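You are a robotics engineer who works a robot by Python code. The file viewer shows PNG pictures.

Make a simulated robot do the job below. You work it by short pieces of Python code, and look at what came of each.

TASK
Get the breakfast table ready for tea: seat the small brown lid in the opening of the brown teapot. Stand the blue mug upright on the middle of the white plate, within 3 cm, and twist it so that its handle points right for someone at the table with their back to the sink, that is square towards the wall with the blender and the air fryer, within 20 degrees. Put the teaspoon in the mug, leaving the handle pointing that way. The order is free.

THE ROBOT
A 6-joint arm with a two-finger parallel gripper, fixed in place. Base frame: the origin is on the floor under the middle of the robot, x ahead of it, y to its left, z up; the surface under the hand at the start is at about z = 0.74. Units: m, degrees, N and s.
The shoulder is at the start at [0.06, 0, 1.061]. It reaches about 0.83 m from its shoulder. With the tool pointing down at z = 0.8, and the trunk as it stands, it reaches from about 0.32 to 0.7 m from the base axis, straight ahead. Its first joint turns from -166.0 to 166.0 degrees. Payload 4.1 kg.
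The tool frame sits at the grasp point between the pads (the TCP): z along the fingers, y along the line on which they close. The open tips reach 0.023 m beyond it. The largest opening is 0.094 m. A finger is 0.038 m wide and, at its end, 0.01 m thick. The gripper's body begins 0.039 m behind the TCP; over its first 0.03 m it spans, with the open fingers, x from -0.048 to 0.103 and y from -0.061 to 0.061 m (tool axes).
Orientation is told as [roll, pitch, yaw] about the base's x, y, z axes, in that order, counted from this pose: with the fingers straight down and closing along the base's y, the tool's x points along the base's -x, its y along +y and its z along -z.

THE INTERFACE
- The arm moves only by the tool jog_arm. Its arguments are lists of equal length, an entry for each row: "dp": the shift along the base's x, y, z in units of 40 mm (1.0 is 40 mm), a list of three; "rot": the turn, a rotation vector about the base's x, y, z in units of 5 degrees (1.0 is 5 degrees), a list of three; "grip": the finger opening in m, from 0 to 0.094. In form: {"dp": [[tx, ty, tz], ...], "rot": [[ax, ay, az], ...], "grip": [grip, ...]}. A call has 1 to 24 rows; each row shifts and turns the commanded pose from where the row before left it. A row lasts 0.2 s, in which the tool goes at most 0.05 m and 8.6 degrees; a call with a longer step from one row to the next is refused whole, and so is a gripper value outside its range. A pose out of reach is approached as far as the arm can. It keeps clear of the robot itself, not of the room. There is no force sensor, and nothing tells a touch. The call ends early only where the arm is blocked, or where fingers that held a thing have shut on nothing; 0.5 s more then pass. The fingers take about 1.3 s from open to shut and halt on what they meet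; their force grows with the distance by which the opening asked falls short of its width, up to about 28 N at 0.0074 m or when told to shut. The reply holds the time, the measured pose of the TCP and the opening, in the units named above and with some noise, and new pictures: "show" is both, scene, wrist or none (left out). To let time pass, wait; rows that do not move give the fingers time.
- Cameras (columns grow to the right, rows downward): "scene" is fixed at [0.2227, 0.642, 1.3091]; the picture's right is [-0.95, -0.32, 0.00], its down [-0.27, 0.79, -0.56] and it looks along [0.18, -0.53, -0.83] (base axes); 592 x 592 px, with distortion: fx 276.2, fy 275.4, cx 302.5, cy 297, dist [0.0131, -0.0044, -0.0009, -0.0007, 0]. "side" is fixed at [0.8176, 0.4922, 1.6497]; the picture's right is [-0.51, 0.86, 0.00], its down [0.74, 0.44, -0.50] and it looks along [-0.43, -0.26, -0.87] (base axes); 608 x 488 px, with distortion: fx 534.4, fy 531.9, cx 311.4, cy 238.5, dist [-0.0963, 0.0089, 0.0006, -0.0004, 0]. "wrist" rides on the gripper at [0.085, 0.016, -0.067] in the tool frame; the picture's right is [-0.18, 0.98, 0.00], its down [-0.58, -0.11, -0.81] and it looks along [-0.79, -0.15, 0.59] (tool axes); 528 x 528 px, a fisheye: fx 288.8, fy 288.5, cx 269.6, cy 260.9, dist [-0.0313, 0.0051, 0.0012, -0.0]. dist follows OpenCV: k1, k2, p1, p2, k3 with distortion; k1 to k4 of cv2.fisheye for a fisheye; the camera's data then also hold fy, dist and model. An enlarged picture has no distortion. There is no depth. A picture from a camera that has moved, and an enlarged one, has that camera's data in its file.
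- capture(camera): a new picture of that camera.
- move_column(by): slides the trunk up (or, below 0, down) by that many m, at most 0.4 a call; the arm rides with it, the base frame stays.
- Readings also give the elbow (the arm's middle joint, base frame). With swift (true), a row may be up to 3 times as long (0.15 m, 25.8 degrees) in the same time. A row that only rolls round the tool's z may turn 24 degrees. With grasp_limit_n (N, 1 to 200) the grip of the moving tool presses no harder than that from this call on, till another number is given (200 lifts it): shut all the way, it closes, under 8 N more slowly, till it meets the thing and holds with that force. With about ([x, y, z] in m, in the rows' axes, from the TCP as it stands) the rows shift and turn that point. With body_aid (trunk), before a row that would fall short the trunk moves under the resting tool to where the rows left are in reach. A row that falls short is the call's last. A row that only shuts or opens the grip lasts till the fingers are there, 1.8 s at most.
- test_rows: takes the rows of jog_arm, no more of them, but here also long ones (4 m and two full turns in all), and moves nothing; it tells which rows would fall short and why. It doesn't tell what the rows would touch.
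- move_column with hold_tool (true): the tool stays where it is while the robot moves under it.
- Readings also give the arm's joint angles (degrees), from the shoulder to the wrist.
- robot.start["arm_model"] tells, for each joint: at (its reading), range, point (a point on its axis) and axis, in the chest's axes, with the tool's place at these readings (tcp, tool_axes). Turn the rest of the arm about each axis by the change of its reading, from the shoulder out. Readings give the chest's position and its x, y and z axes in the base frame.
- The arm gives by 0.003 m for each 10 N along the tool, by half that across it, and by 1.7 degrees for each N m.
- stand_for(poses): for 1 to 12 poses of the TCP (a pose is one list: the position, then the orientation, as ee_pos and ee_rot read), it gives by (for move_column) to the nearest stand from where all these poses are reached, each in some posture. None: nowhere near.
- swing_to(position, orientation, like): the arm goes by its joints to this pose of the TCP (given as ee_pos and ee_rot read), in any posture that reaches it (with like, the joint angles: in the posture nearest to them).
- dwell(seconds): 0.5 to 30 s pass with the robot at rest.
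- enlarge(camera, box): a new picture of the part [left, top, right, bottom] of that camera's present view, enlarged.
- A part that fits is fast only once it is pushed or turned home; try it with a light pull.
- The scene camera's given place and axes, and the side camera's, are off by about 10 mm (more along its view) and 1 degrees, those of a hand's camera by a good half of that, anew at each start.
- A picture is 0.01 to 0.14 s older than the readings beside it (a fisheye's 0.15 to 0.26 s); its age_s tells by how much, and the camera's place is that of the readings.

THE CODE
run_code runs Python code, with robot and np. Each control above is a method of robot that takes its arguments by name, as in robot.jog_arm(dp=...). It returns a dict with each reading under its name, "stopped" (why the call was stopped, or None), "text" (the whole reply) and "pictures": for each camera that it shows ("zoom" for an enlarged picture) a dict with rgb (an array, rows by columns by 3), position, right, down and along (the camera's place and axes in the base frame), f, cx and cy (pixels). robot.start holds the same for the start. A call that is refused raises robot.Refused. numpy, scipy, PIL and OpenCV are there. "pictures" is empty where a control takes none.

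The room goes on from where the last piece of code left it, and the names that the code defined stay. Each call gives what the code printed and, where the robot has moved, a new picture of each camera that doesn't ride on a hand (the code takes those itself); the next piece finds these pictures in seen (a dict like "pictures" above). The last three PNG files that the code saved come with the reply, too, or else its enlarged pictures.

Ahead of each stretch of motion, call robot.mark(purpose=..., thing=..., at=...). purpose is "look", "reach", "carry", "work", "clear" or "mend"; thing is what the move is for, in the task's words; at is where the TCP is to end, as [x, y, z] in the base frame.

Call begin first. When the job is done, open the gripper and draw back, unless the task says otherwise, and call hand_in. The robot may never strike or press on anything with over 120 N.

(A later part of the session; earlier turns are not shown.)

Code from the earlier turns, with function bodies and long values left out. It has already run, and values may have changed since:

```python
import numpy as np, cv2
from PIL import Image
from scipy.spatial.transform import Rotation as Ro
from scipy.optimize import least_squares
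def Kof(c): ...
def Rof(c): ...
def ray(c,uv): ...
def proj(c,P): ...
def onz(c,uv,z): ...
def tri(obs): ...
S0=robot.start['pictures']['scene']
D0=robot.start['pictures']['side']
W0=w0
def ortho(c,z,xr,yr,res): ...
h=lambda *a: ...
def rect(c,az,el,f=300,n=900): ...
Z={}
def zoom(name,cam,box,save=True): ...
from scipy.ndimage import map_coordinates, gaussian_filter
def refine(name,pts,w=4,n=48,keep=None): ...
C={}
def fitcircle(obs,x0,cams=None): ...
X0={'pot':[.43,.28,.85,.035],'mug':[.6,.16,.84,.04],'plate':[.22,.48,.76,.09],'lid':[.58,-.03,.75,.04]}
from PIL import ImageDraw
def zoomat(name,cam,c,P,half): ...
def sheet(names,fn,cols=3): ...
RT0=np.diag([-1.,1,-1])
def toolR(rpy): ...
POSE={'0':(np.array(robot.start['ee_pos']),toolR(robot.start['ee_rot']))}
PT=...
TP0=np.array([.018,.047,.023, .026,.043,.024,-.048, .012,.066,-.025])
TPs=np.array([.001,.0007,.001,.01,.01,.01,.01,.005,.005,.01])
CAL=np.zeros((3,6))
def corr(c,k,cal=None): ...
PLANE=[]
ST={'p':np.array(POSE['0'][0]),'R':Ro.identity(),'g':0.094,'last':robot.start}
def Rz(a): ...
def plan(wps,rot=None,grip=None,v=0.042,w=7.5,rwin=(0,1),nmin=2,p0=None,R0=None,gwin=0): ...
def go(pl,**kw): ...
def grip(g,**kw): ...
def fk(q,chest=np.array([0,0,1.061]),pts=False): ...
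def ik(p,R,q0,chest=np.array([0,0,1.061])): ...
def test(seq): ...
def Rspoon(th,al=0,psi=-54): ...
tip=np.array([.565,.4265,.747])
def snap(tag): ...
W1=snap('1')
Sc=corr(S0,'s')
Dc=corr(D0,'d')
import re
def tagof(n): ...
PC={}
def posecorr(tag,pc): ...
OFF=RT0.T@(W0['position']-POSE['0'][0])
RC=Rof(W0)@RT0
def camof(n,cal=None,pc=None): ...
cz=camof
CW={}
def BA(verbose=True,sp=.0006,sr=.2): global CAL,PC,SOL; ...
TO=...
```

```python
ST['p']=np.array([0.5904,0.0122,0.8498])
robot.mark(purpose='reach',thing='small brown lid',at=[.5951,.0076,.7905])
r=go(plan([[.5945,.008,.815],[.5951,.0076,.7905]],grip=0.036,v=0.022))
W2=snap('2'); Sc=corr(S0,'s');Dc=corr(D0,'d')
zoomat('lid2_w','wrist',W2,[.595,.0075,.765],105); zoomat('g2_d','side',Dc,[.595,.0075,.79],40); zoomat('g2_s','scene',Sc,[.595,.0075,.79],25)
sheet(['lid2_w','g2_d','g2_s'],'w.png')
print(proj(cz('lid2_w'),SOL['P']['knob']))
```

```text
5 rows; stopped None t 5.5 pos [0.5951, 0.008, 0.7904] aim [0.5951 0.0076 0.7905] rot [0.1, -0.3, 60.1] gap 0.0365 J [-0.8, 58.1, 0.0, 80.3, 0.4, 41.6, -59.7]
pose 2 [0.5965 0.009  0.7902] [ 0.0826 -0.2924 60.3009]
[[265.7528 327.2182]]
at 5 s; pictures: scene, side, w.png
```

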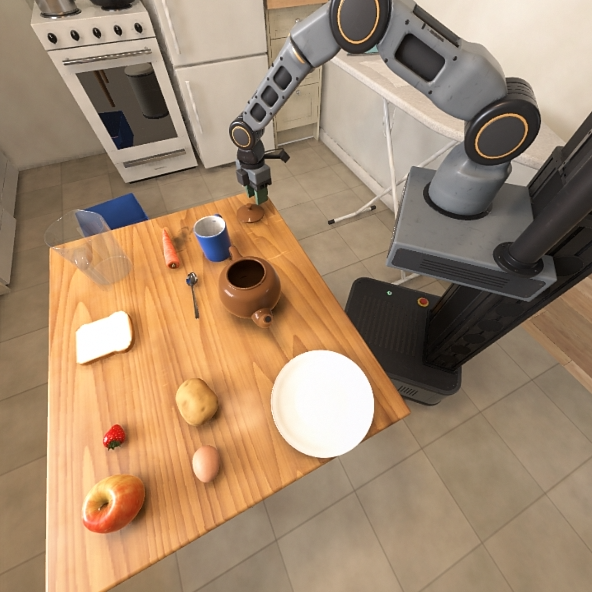

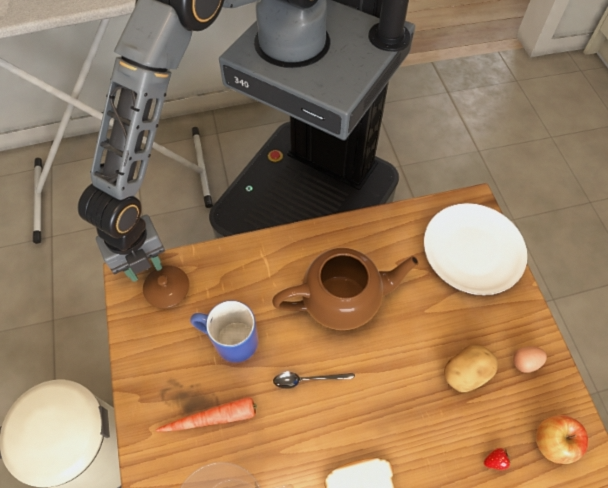

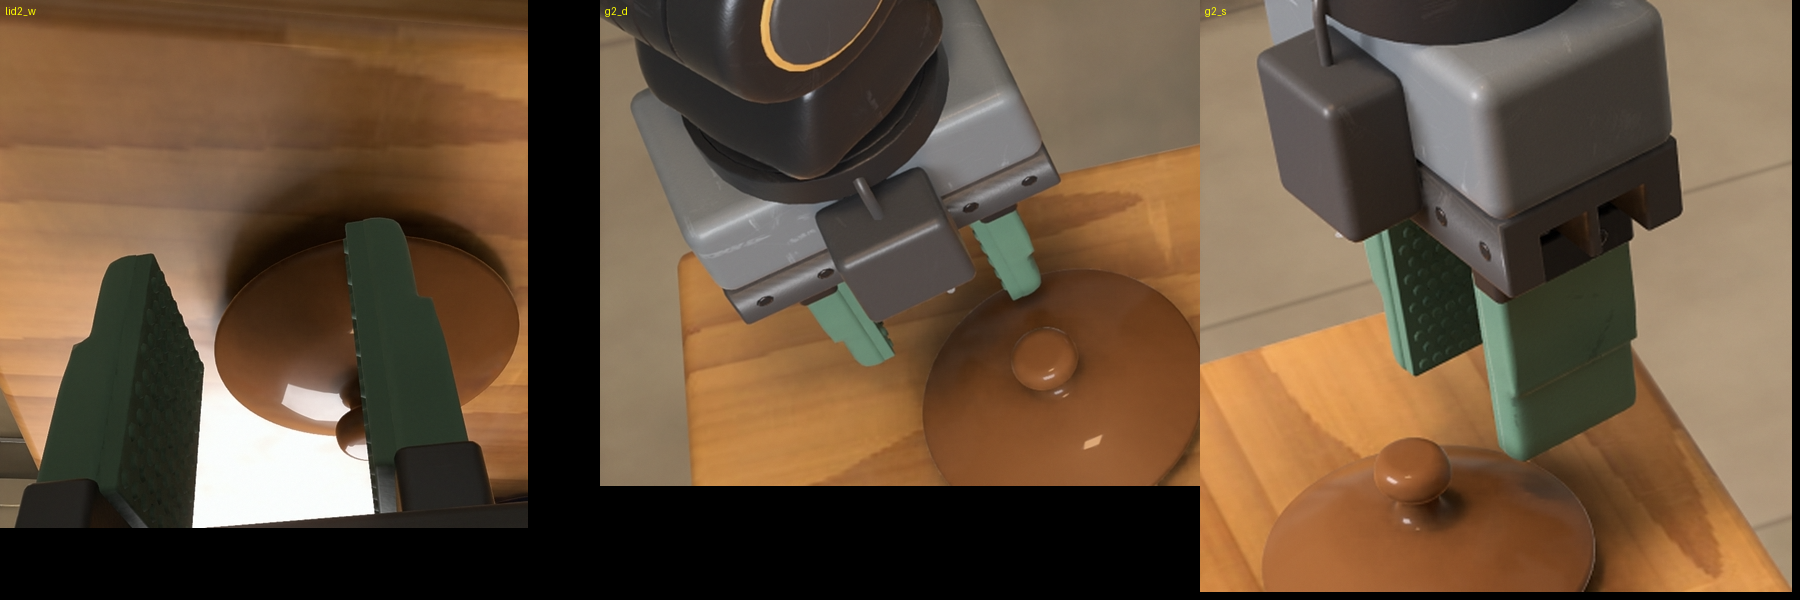

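```python
k=tri([(cz('g2_d'),(444,359)),(cz('g2_s'),(212,470))]);print(k,k[0]-SOL['P']['knob'])
zoomat('lidb_d','side',Dc,k[0]-[0,0,.015],35); zoomat('lidb_s','scene',Sc,k[0]-[0,0,.015],22)
print(robot.capture(camera='side')['text'], ST['last']['text'])
sheet(['lidb_d','lidb_s'],'a.png',2)
print(proj(cz('lidb_d'),k[0]),proj(cz('lidb_s'),k[0]),proj(cz('lid2_w'),k[0]))
```

```text
(array([0.6   , 0.0587, 0.776 ]), [0.0, 0.0]) [0.0049 0.0512 0.0001]
taken time: 5.5
ee_pos: [0.5951, 0.008, 0.7904]
ee_rot: [0.1, -0.3, 60.1]
finger_gap: 0.0365
joint angles: [-0.8, 58.1, 0.0, 80.3, 0.4, 41.6, -59.7]
elbow: [0.3438, 0.0038, 1.1933]
joints allow a turn about the tool's z of: [230.0, -110.0]
trunk travel left (down, up): [-0.491, 0.099]
chest position: [-0.0002, 0.0002, 1.061]
chest axes: [[1.0, 0.0, -0.0001], [0.0, 1.0, -0.0001], [0.0001, 0.0001, 1.0]]
[[296.1658 224.183 ]] [[295.3844 252.1621]] [[379.3237 434.9026]]
at 5 s; pictures: a.png
```

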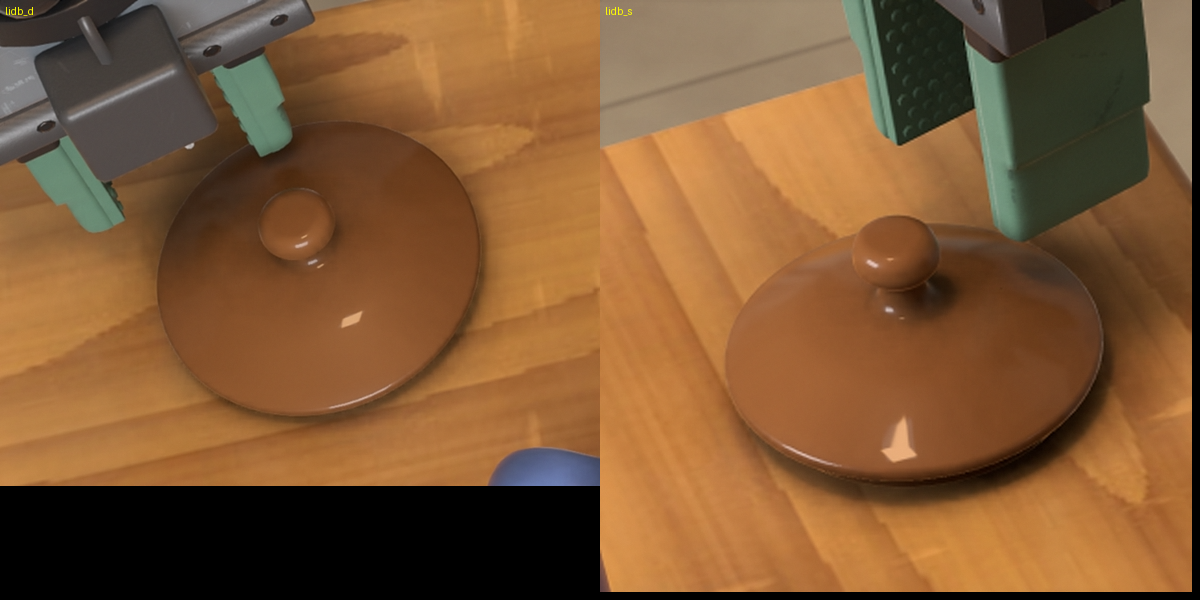

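```python
robot.mark(purpose='mend',thing='small brown lid',at=[.600,.0587,.7905])
r=go(plan([[.589,.019,.806],[.596,.049,.808],[.5998,.0583,.7905]],v=0.02))
W3=snap('3')
zoomat('lid3_w','wrist',W3,[.6,.0587,.765],105); zoomat('g3_d','side',Dc,[.6,.0587,.78],40); zoomat('g3_s','scene',Sc,[.6,.0587,.78],25)
sheet(['lid3_w','g3_d','g3_s'],'w.png')
print(proj(cz('lid3_w'),k[0]),proj(cz('g3_d'),k[0]),proj(cz('lid3_w'),POSE['3'][0]+POSE['3'][1]@[0,0,.0145]))
```

```text
6 rows; stopped None t 7.1 pos [0.5985, 0.0596, 0.7904] aim [0.5998 0.0583 0.7905] rot [0.1, -0.2, 60.1] gap 0.0365 J [-6.2, 59.0, 0.0, 78.2, 0.4, 42.7, -54.3]
pose 3 [0.5993 0.0593 0.7901] [ 0.1598 -0.2484 60.2213]
[[266.3836 326.5513]] [[309.6514 250.5826]] [[271.1378 325.1112]]
at 7 s; pictures: scene, side, w.png
```

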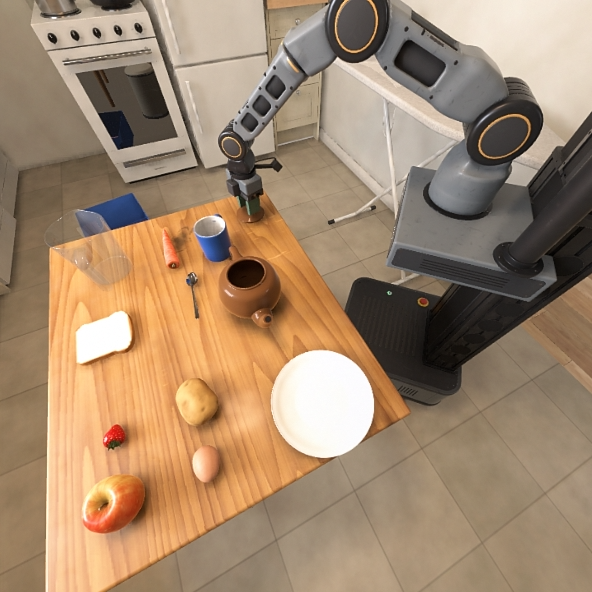

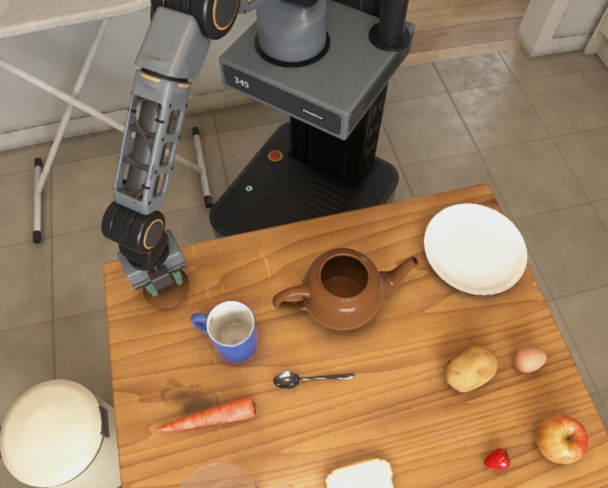

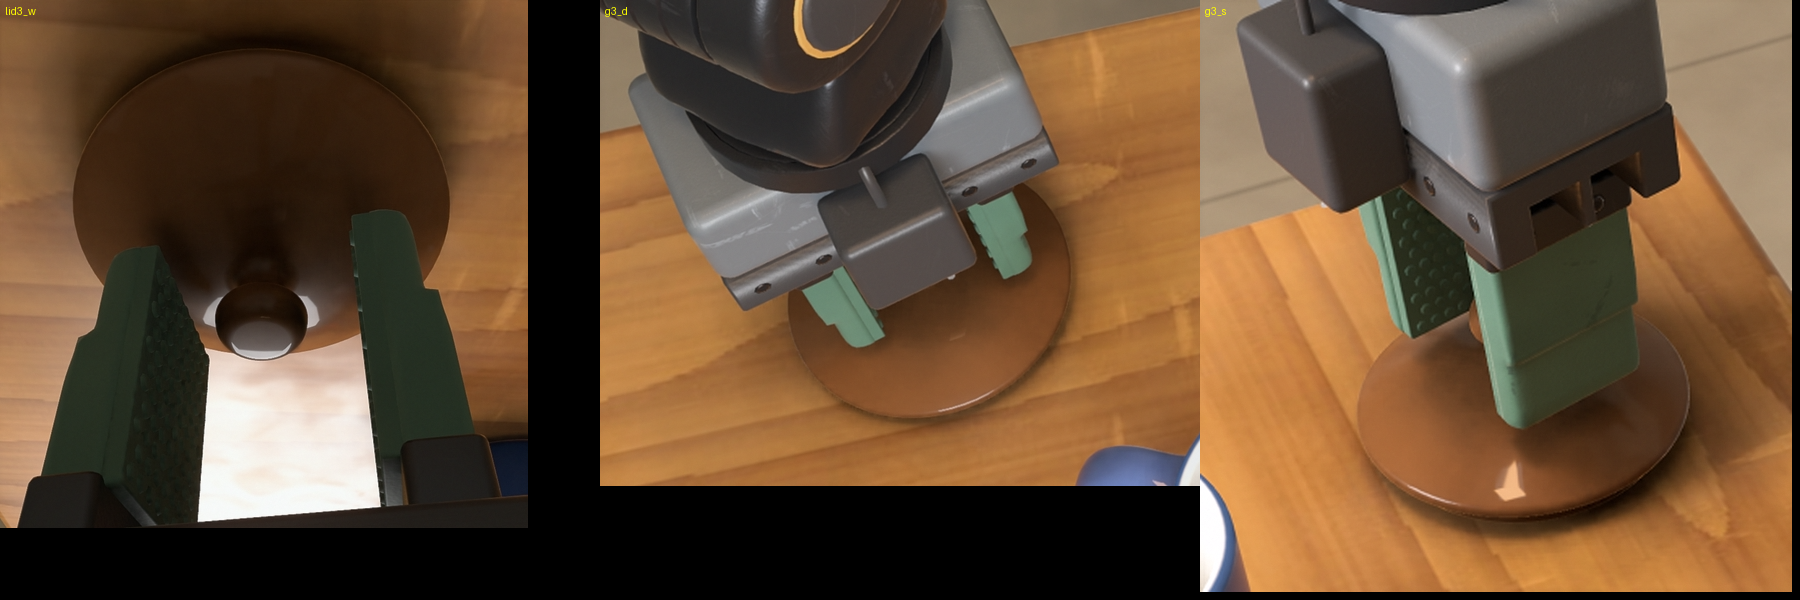

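```python
robot.mark(purpose='reach',thing='small brown lid',at=[.600,.0587,.7905])
r=grip(0.0,grasp_limit_n=18)
W4=snap('4'); zoomat('lid4_w','wrist',W4,[.6,.0587,.765],105); zoomat('g4_s','scene',Sc,[.6,.0587,.78],25)
sheet(['lid4_w','g4_s'],'w.png',2)
```

```text
stopped None t 8.5 pos [0.5984, 0.0596, 0.7903] rot [0.1, -0.2, 60.1] gap 0.019
pose 4 [0.5991 0.0594 0.7899] [ 0.1451 -0.2539 60.2222]
at 9 s; pictures: scene, side, w.png
```

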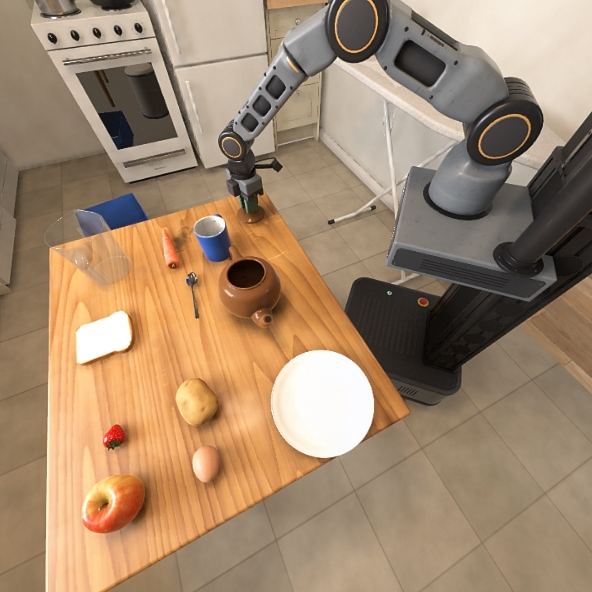

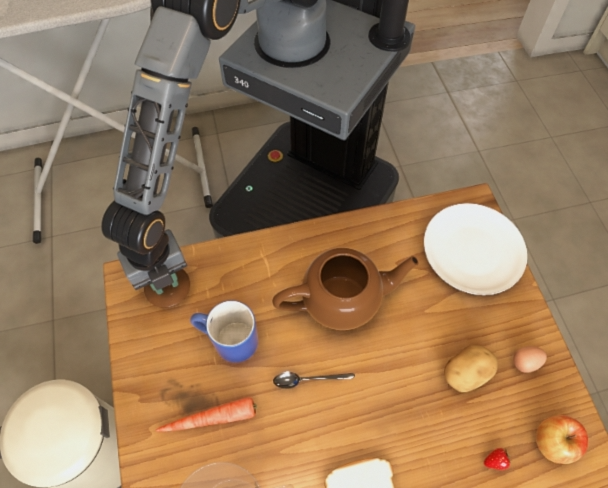

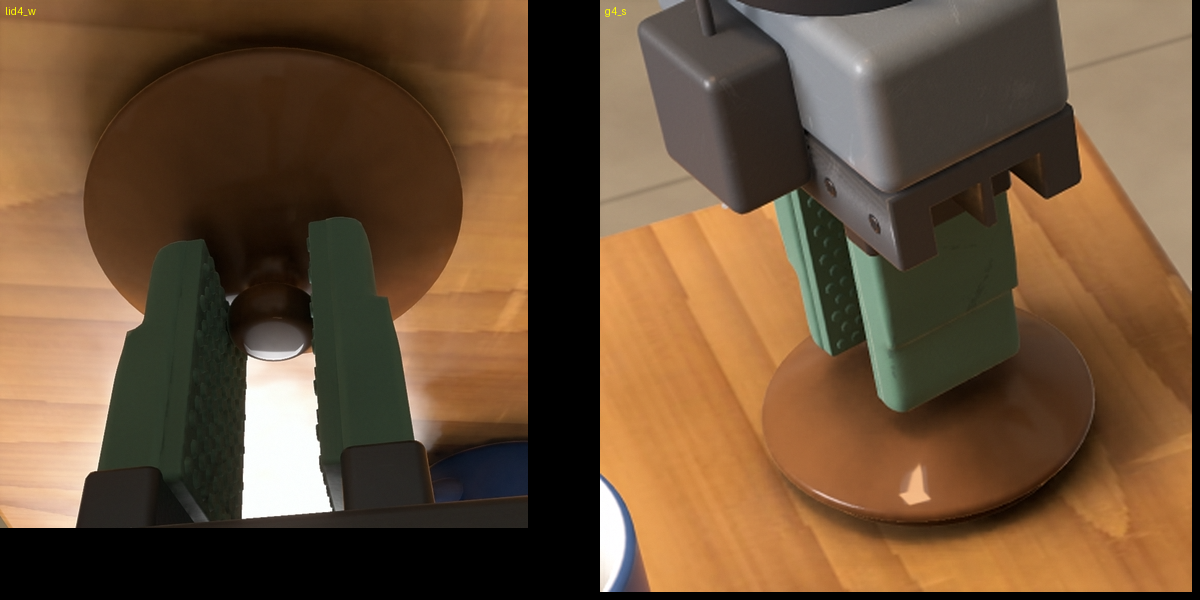

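```python
robot.mark(purpose='carry',thing='small brown lid',at=[.458,.3474,.899])
r=go(plan([[.592,.066,.87],[.54,.17,.955],[.475,.315,.958],[.4582,.3474,.932]],Rz(95),v=0.038,rwin=(.1,.9)))
W5=snap('5'); pc_=[.458,.3474,.868]
zoomat('pot5_w','wrist',W5,pc_,110); zoomat('g5_d','side',Dc,pc_,55); zoomat('g5_s','scene',Sc,pc_,40)
sheet(['pot5_w','g5_d','g5_s'],'a.png')
```

```text
15 rows; stopped None t 11.9 pos [0.4572, 0.3489, 0.9319] aim [0.4582 0.3474 0.932 ] rot [0.1, -0.1, 94.9] gap 0.0189 J [-41.2, 40.9, 0.0, 84.3, 0.2, 54.9, -53.9]
pose 5 [0.4561 0.3496 0.9323] [ 0.1454 -0.1758 95.007 ]
at 12 s; pictures: scene, side, w.png, a.png
```

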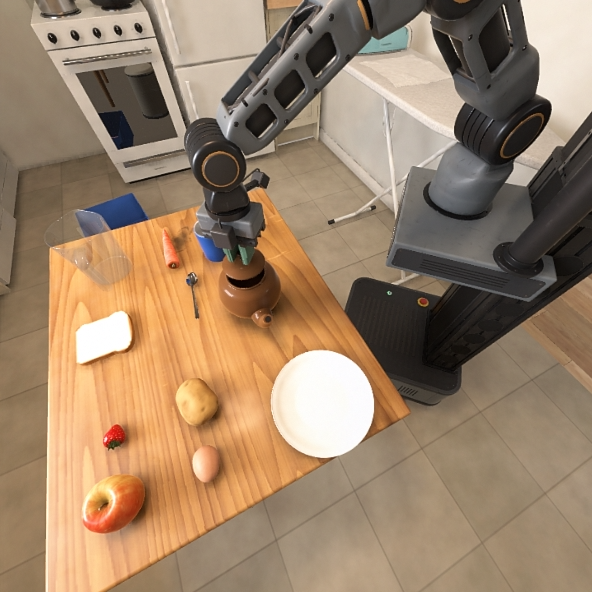

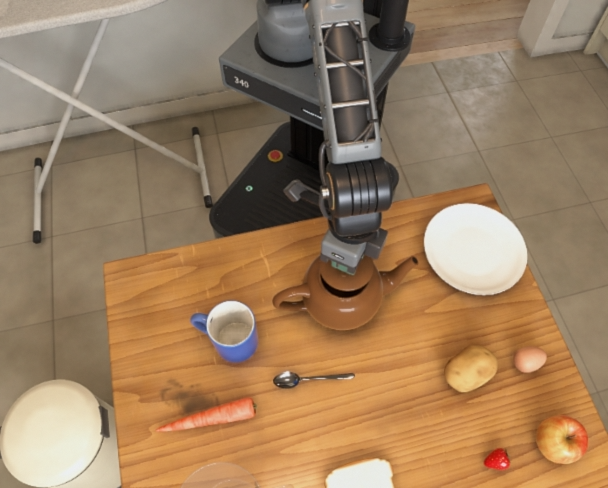

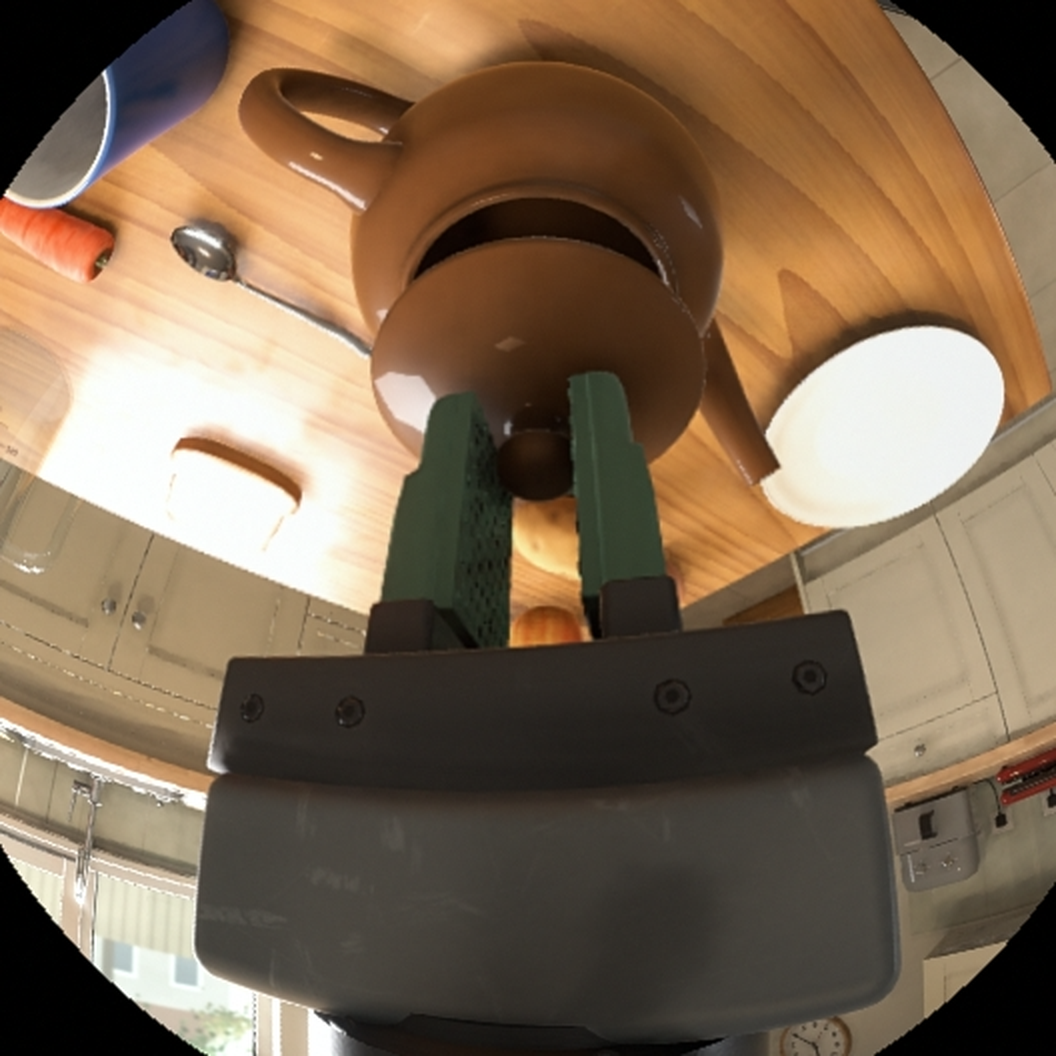

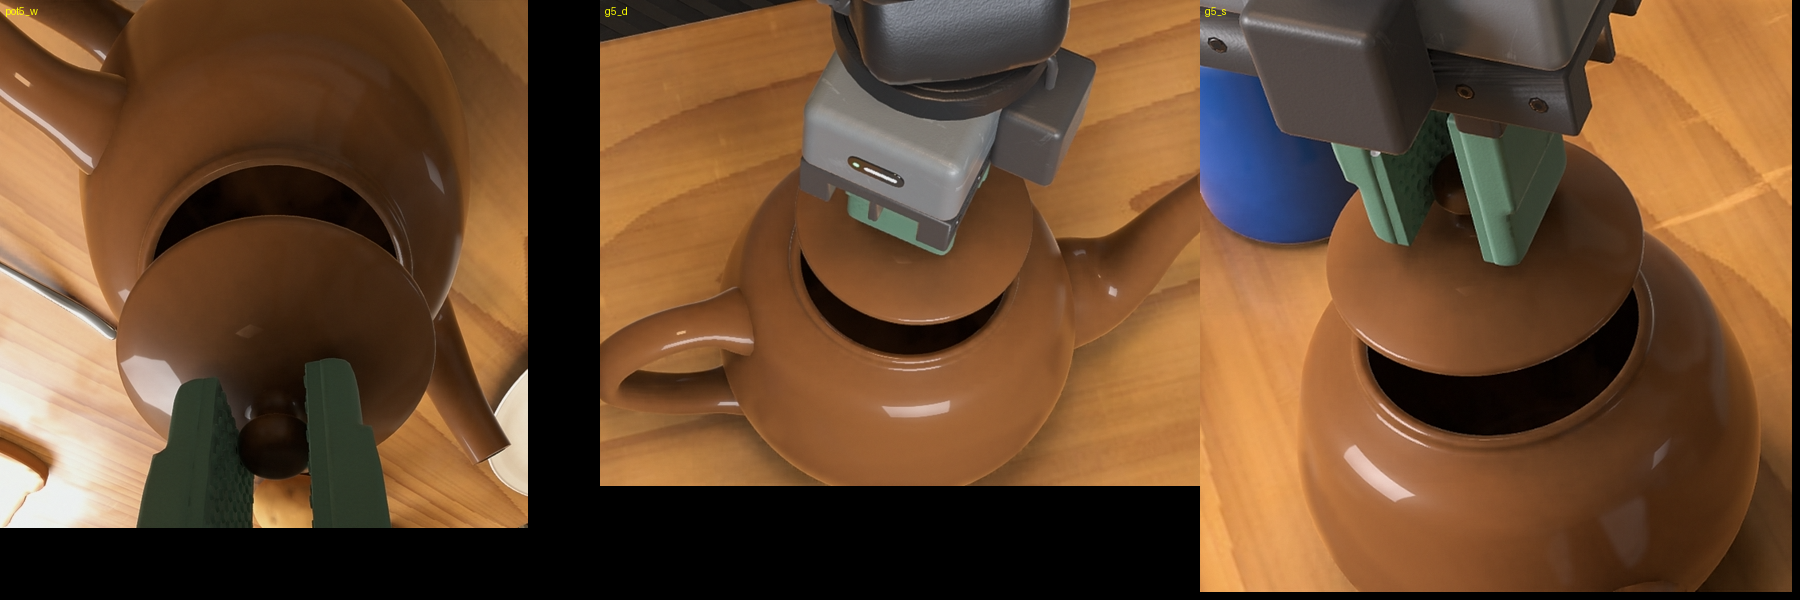

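```python
def circ(c,r,n=90,tilt=(0,0)):
    t=np.linspace(0,2*np.pi,n,endpoint=False); x=r*np.cos(t);y=r*np.sin(t); return np.array(c)+np.c_[x,y,tilt[0]*x+tilt[1]*y]
def edgepts(name,curve,w=5,keep=None):
    img=gaussian_filter(Z[name]['rgb'].astype(float),(0.8,0.8,0)); out=[]
    T=np.roll(curve,-1,0)-np.roll(curve,1,0); H,W=img.shape[:2]
    for p,t in zip(curve,T):
        if (keep and not keep(p)) or not(w<p[0]<W-w and w<p[1]<H-w): continue
        nn=np.array([t[1],-t[0]])/np.linalg.norm(t); s=np.arange(-w,w+.01,.25); q=p+s[:,None]*nn
        v=np.array([map_coordinates(img[...,k],[q[:,1],q[:,0]],order=1) for k in range(3)])
        g=gaussian_filter(np.linalg.norm(np.gradient(v,axis=1),axis=0),2); out.append(q[g.argmax()])
    return np.array(out)
def torusfit(obs,x0,inner,tilt=False,rm=None):
    D={n:(cz(n)['position'],ray(cz(n),p)) for n,p in obs.items()}
    def f(x):
        Cc=circ(x[:3],x[3],720,x[5:7] if tilt else (0,0)); r=[]
        for n,(o,d) in D.items():
            v=Cc-o; dist=np.sqrt(np.maximum((v*v).sum(1)[None]-(d@v.T)**2,0)).min(1)
            nrm=np.array([-x[5],-x[6],1]) if tilt else np.array([0,0,1.])
            q=o+d*(((x[:3]-o)@nrm)/(d@nrm))[:,None]; sg=np.sign(np.linalg.norm(q[:,:2]-x[:2],axis=1)-x[3])*(-1 if inner else 1)
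            r.append((sg*dist-x[4])*1000)
        r.append([(x[4]-x0[4])*(1e4 if rm else 300)]); return np.concatenate(r)
    s=least_squares(f,np.r_[x0,[0,0]] if tilt else np.array(x0),x_scale=.001,loss='soft_l1',f_scale=.3); return s.x,np.median(np.abs(s.fun))
print('pot',torusfit(C['pot'],[.458,.347,.853,.04,.003],True))
potf=torusfit({n:C['pot'][n] for n in('pot_d','pot_s')},[.458,.347,.853,.04,.003],True);print('pot fixed',potf)
print('lid on table',torusfit(C['lid'],[.595,.0077,.75,.041,.002],False))
L5={'g5_d':refine('g5_d',[(196,215),(210,268),(255,310),(320,324),(385,303),(422,260),(432,215),(425,182)],keep=lambda p:p[1]>225 or(p[0]>420 and p[1]>185)),
'g5_s':refine('g5_s',[(143,197),(127,262),(160,338),(260,376),(370,350),(432,285),(444,235),(420,172),(370,141)],keep=lambda p:p[1]>200 or(p[0]>375 and p[1]>140)),
'pot5_w':refine('pot5_w',[(160,443),(116,350),(160,257),(275,215),(390,256),(436,345),(390,443)],keep=lambda p:p[1]<435)}
print('lid held',torusfit(L5,[.457,.349,.892,.041,.002],False))
print('lid held tilt',torusfit(L5,[.457,.349,.892,.041,.002],False,True))
print('lid held fixed',torusfit({n:L5[n] for n in('g5_d','g5_s')},[.457,.349,.892,.041,.002],False))
P5={'pot5_w':edgepts('pot5_w',proj(cz('pot5_w'),circ(potf[0][:3],potf[0][3]-potf[0][4])),8,lambda p:p[1]<235),
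'g5_d':edgepts('g5_d',proj(cz('g5_d'),circ(potf[0][:3],potf[0][3]-potf[0][4])),5,lambda p:p[1]>320),
'g5_s':edgepts('g5_s',proj(cz('g5_s'),circ(potf[0][:3],potf[0][3]-potf[0][4])),5,lambda p:p[1]>365 or (p[0]>420 and p[1]>320))}
print('pot now',torusfit(P5,potf[0],True,rm=True))
Z['pot5b_w']=Z['pot5_w']
print('pot all',torusfit({**C['pot'],**P5},potf[0],True))
zoomat('sp5_w','wrist',W5,[.61,.372,.745],65)
zoom('wall5_w','wrist',[430,350,528,460],False)
im=Image.new('RGB',(1700,900)); im.paste(Image.fromarray(Z['sp5_w']['rgb']),(0,0)); im.paste(Image.fromarray(rect(W5,134,-5,900)),(800,0)); im.save('a.png')
```

```text
pot (array([0.4582, 0.3475, 0.8541, 0.0447, 0.0057]), np.float64(0.16315030431461075))
pot fixed (array([0.4583, 0.3475, 0.8544, 0.0442, 0.0052]), np.float64(0.14351246298310688))
lid on table (array([0.5952, 0.0076, 0.7497, 0.0401, 0.0027]), np.float64(0.1321805116607936))
lid held (array([0.4565, 0.3487, 0.8911, 0.0395, 0.0032]), np.float64(0.21985569755348688))
lid held tilt (array([ 0.4565,  0.3486,  0.891 ,  0.0392,  0.0034, -0.0133, -0.008 ]), np.float64(0.20370168382055892))
lid held fixed (array([0.4569, 0.3482, 0.8905, 0.0399, 0.0029]), np.float64(0.056378263850273384))
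pot now (array([0.4583, 0.3479, 0.8543, 0.0438, 0.0052]), np.float64(0.1691075145746953))
pot all (array([0.4582, 0.3477, 0.8544, 0.0442, 0.0053]), np.float64(0.23862608301254956))
at 12 s; pictures: a.png
```

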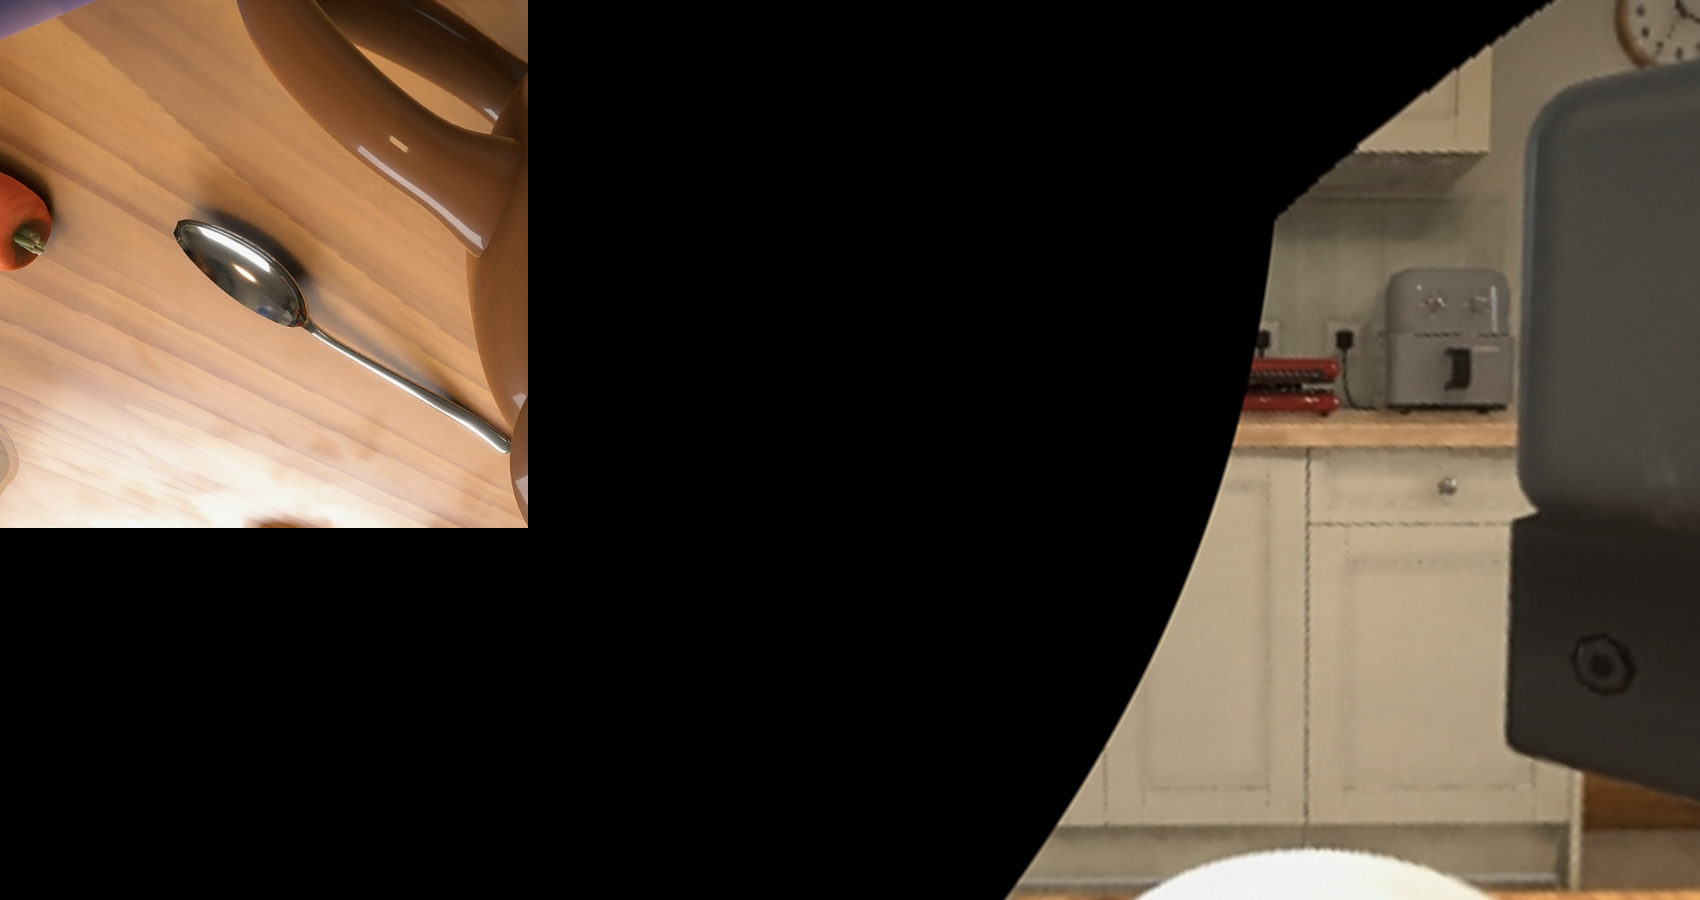

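```python
robot.mark(purpose='carry',thing='small brown lid',at=[.4595,.3468,.9])
r=go(plan([[.4596,.3467,.915],[.4596,.3467,.9005]],v=0.009))
W6=snap('6')
zoomat('pot6_w','wrist',W6,pc_,110); zoomat('g6_d','side',Dc,pc_,45); zoomat('g6_s','scene',Sc,pc_,32)
def lidfit(names,c,keeps,w=6):
    ob={n:edgepts(n,proj(cz(n),circ(c,.0432)),w,k) for n,k in zip(names,keeps)}
    return torusfit(ob,list(c)+[.04,.0028],False,True,rm=True)
sheet(['pot6_w','g6_d','g6_s'],'w.png')
```

```text
6 rows; stopped None t 13.4 pos [0.4581, 0.3482, 0.9015] aim [0.4596 0.3467 0.9005] rot [0.1, -0.1, 94.9] gap 0.0189 J [-41.0, 44.0, 0.0, 84.6, 0.2, 51.3, -54.1]
pose 6 [0.4584 0.3477 0.9006] [ 0.1773 -0.1425 95.0702]
at 13 s; pictures: scene, side, w.png
```

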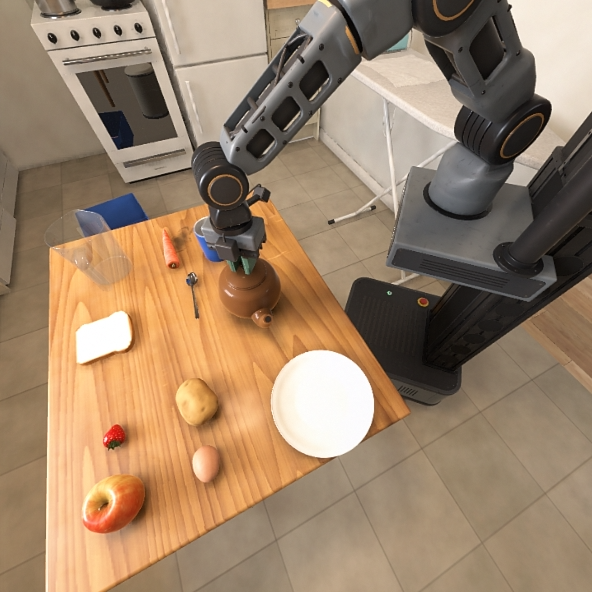

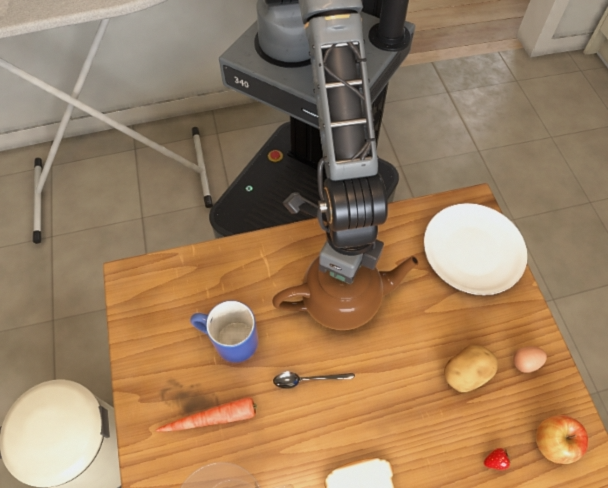

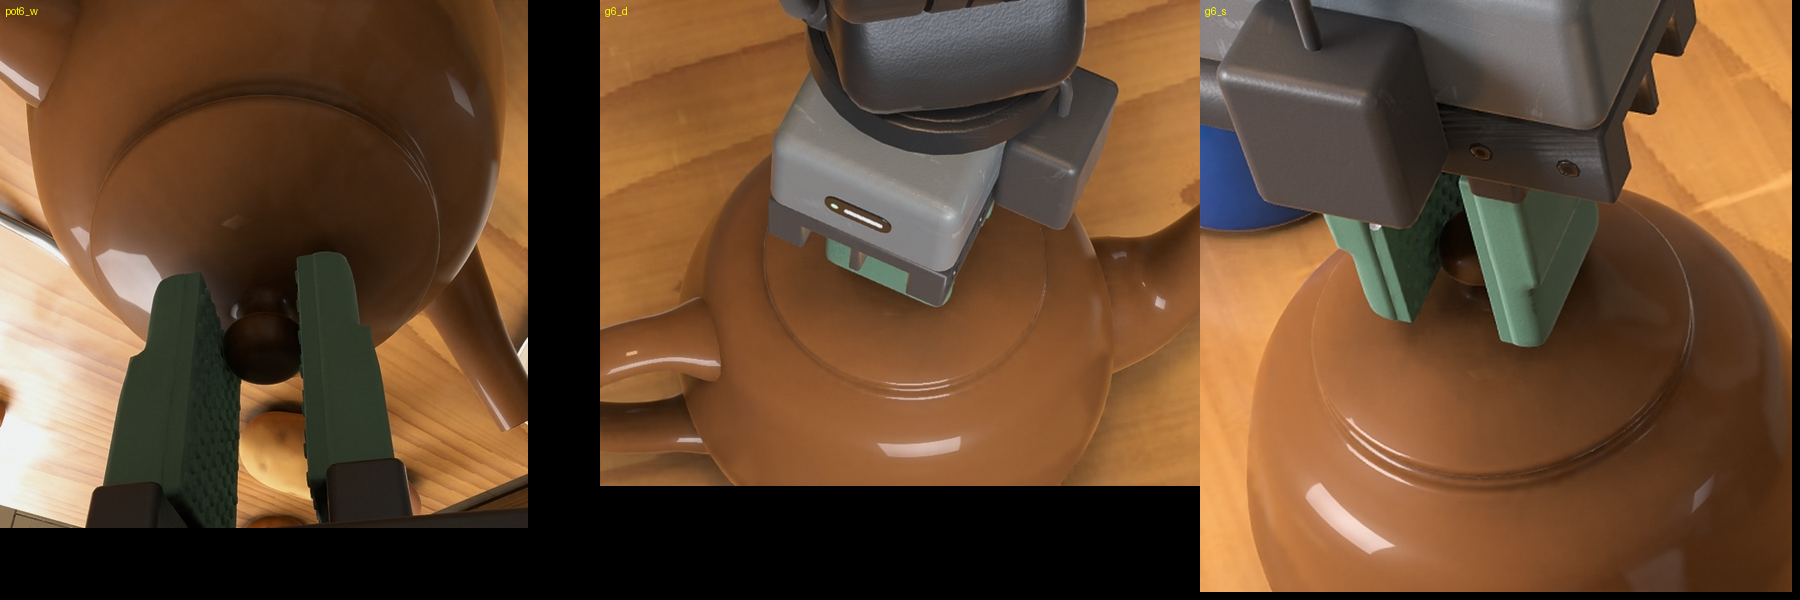

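```python
robot.mark(purpose='work',thing='small brown lid',at=[.4596,.3467,.898])
r=go(plan([[.4596,.3467,.898]],v=0.009,nmin=1))
W7=snap('7')
zoomat('pot7_w','wrist',W6,pc_,110); zoomat('g7_d','side',Dc,pc_,45); zoomat('g7_s','scene',Sc,pc_,32)
sheet(['pot7_w','g7_d','g7_s'],'w.png')
def shift(a,b,box):
    x0,y0,x1,y1=box; A=cv2.cvtColor(Z[a]['rgb'],cv2.COLOR_RGB2GRAY);B=cv2.cvtColor(Z[b]['rgb'],cv2.COLOR_RGB2GRAY)
    m=cv2.matchTemplate(B,A[y0:y1,x0:x1],cv2.TM_CCOEFF_NORMED); _,s,_,l=cv2.minMaxLoc(m); return l[0]-x0,l[1]-y0,round(s,2)
print('gripper',shift('g6_s','g7_s',(260,130,400,190)),'lid',shift('g6_s','g7_s',(135,410,190,440)),'pot',shift('g6_s','g7_s',(95,475,200,560)))
```

```text
1 rows; stopped None t 13.8 pos [0.4586, 0.3484, 0.8993] aim [0.4596 0.3467 0.898 ] rot [0.1, -0.1, 94.9] gap 0.019 J [-41.1, 44.2, 0.0, 84.6, 0.2, 51.2, -54.1]
pose 7 [0.4581 0.3482 0.8987] [ 0.0623 -0.1586 95.0408]
gripper (2, 6, 0.98) lid (1, 4, 0.88) pot (0, 0, 1.0)
at 14 s; pictures: scene, side, w.png
```

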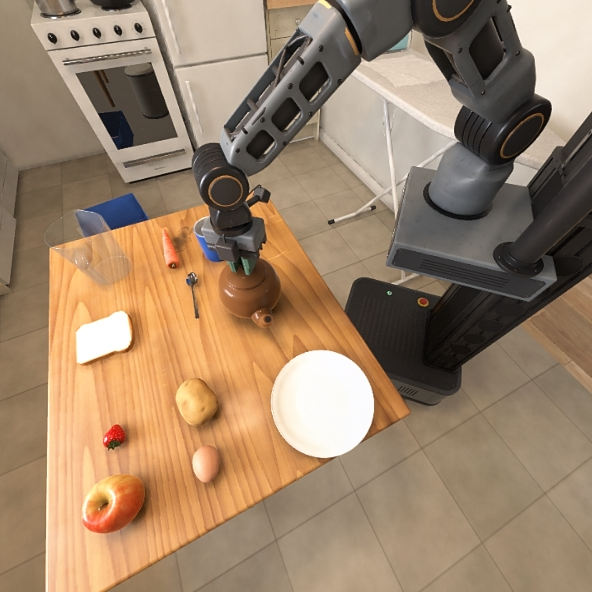

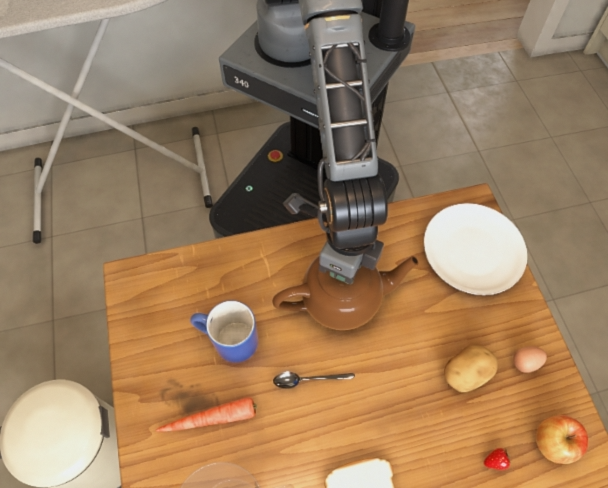

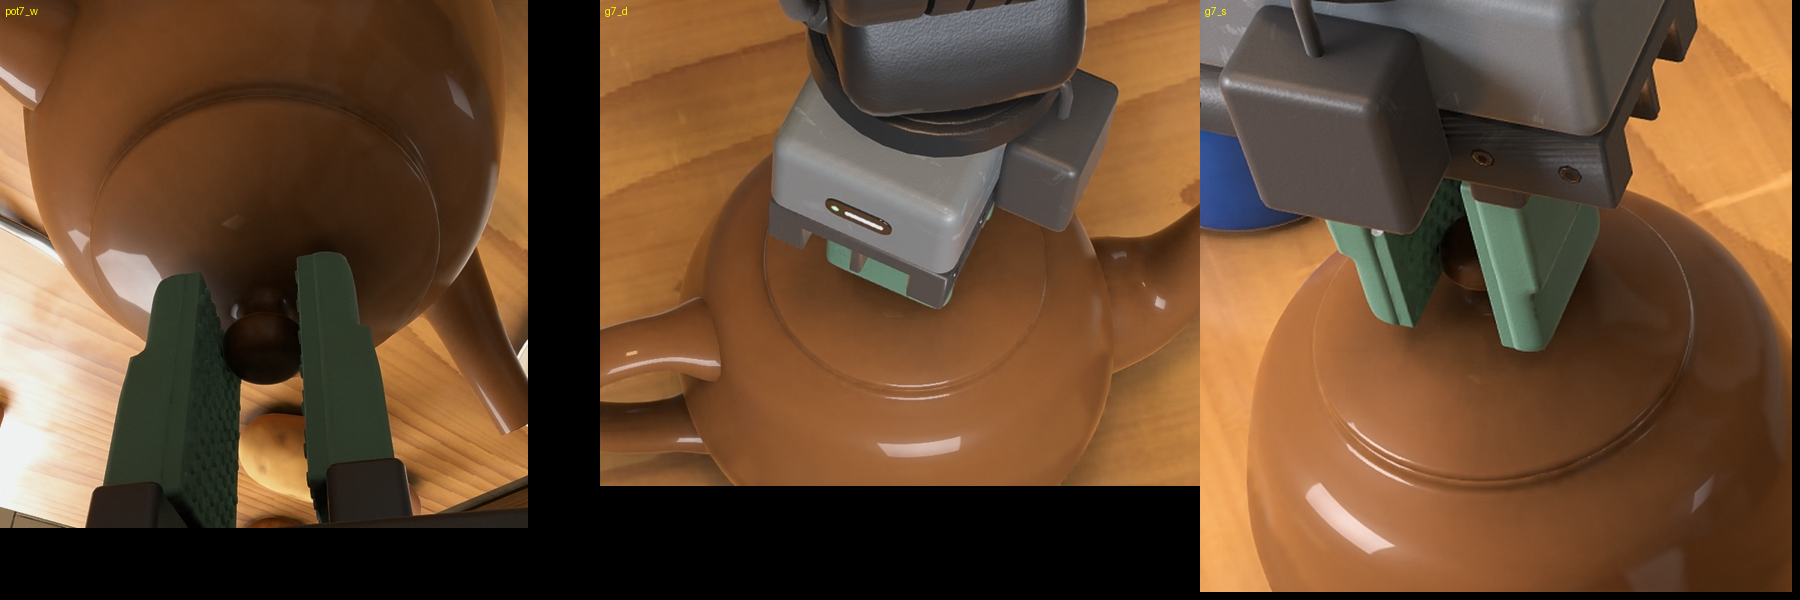

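```python
ST['p']=ST['p']+[-.0006,.0013,.0002]
robot.mark(purpose='clear',thing='small brown lid',at=[.459,.348,.898])
grip(0.036)
robot.mark(purpose='reach',thing='blue mug',at=[.6178,.2291,.817])
r=go(plan([[.464,.344,.935],[.53,.293,.945],[.603,.24,.92],[.6178,.2291,.877]],Rz(105),grip=0.094,v=0.036,rwin=(.15,.95)))
W8=snap('8'); mc=[.6178,.2291,.825]
zoomat('mug8_w','wrist',W8,mc,115); zoomat('g8_d','side',Dc,mc,55); zoomat('g8_s','scene',Sc,mc,38); zoomat('pot8_s','scene',Sc,pc_,38); zoomat('pot8_d','side',Dc,pc_,50)
sheet(['mug8_w','g8_d','g8_s','pot8_s','pot8_d'],'a.png')
im=Image.open('a.png'); d=ImageDraw.Draw(im)
for i,n in enumerate(['mug8_w','g8_d','g8_s']):
    for u,v in proj(cz(n),circ(SOL['C']['mug'][:3],SOL['C']['mug'][3],36)): d.ellipse([600*i+u-1.5,v-1.5,600*i+u+1.5,v+1.5],fill=(255,0,0))
im.save('a.png')
```

```text
stopped None t 14.6 pos [0.457, 0.3483, 0.8976] rot [0.1, -0.1, 94.9] gap 0.0357
11 rows; stopped None t 17.4 pos [0.6185, 0.2307, 0.8782] aim [0.6178 0.2291 0.877 ] rot [-0.2, -0.2, 105.2] gap 0.0934 J [-22.3, 60.4, 0.0, 58.1, 0.2, 61.4, -82.8]
pose 8 [0.6178 0.2304 0.8781] [ -0.1124  -0.1576 105.1729]
at 17 s; pictures: scene, side, w.png, a.png
```

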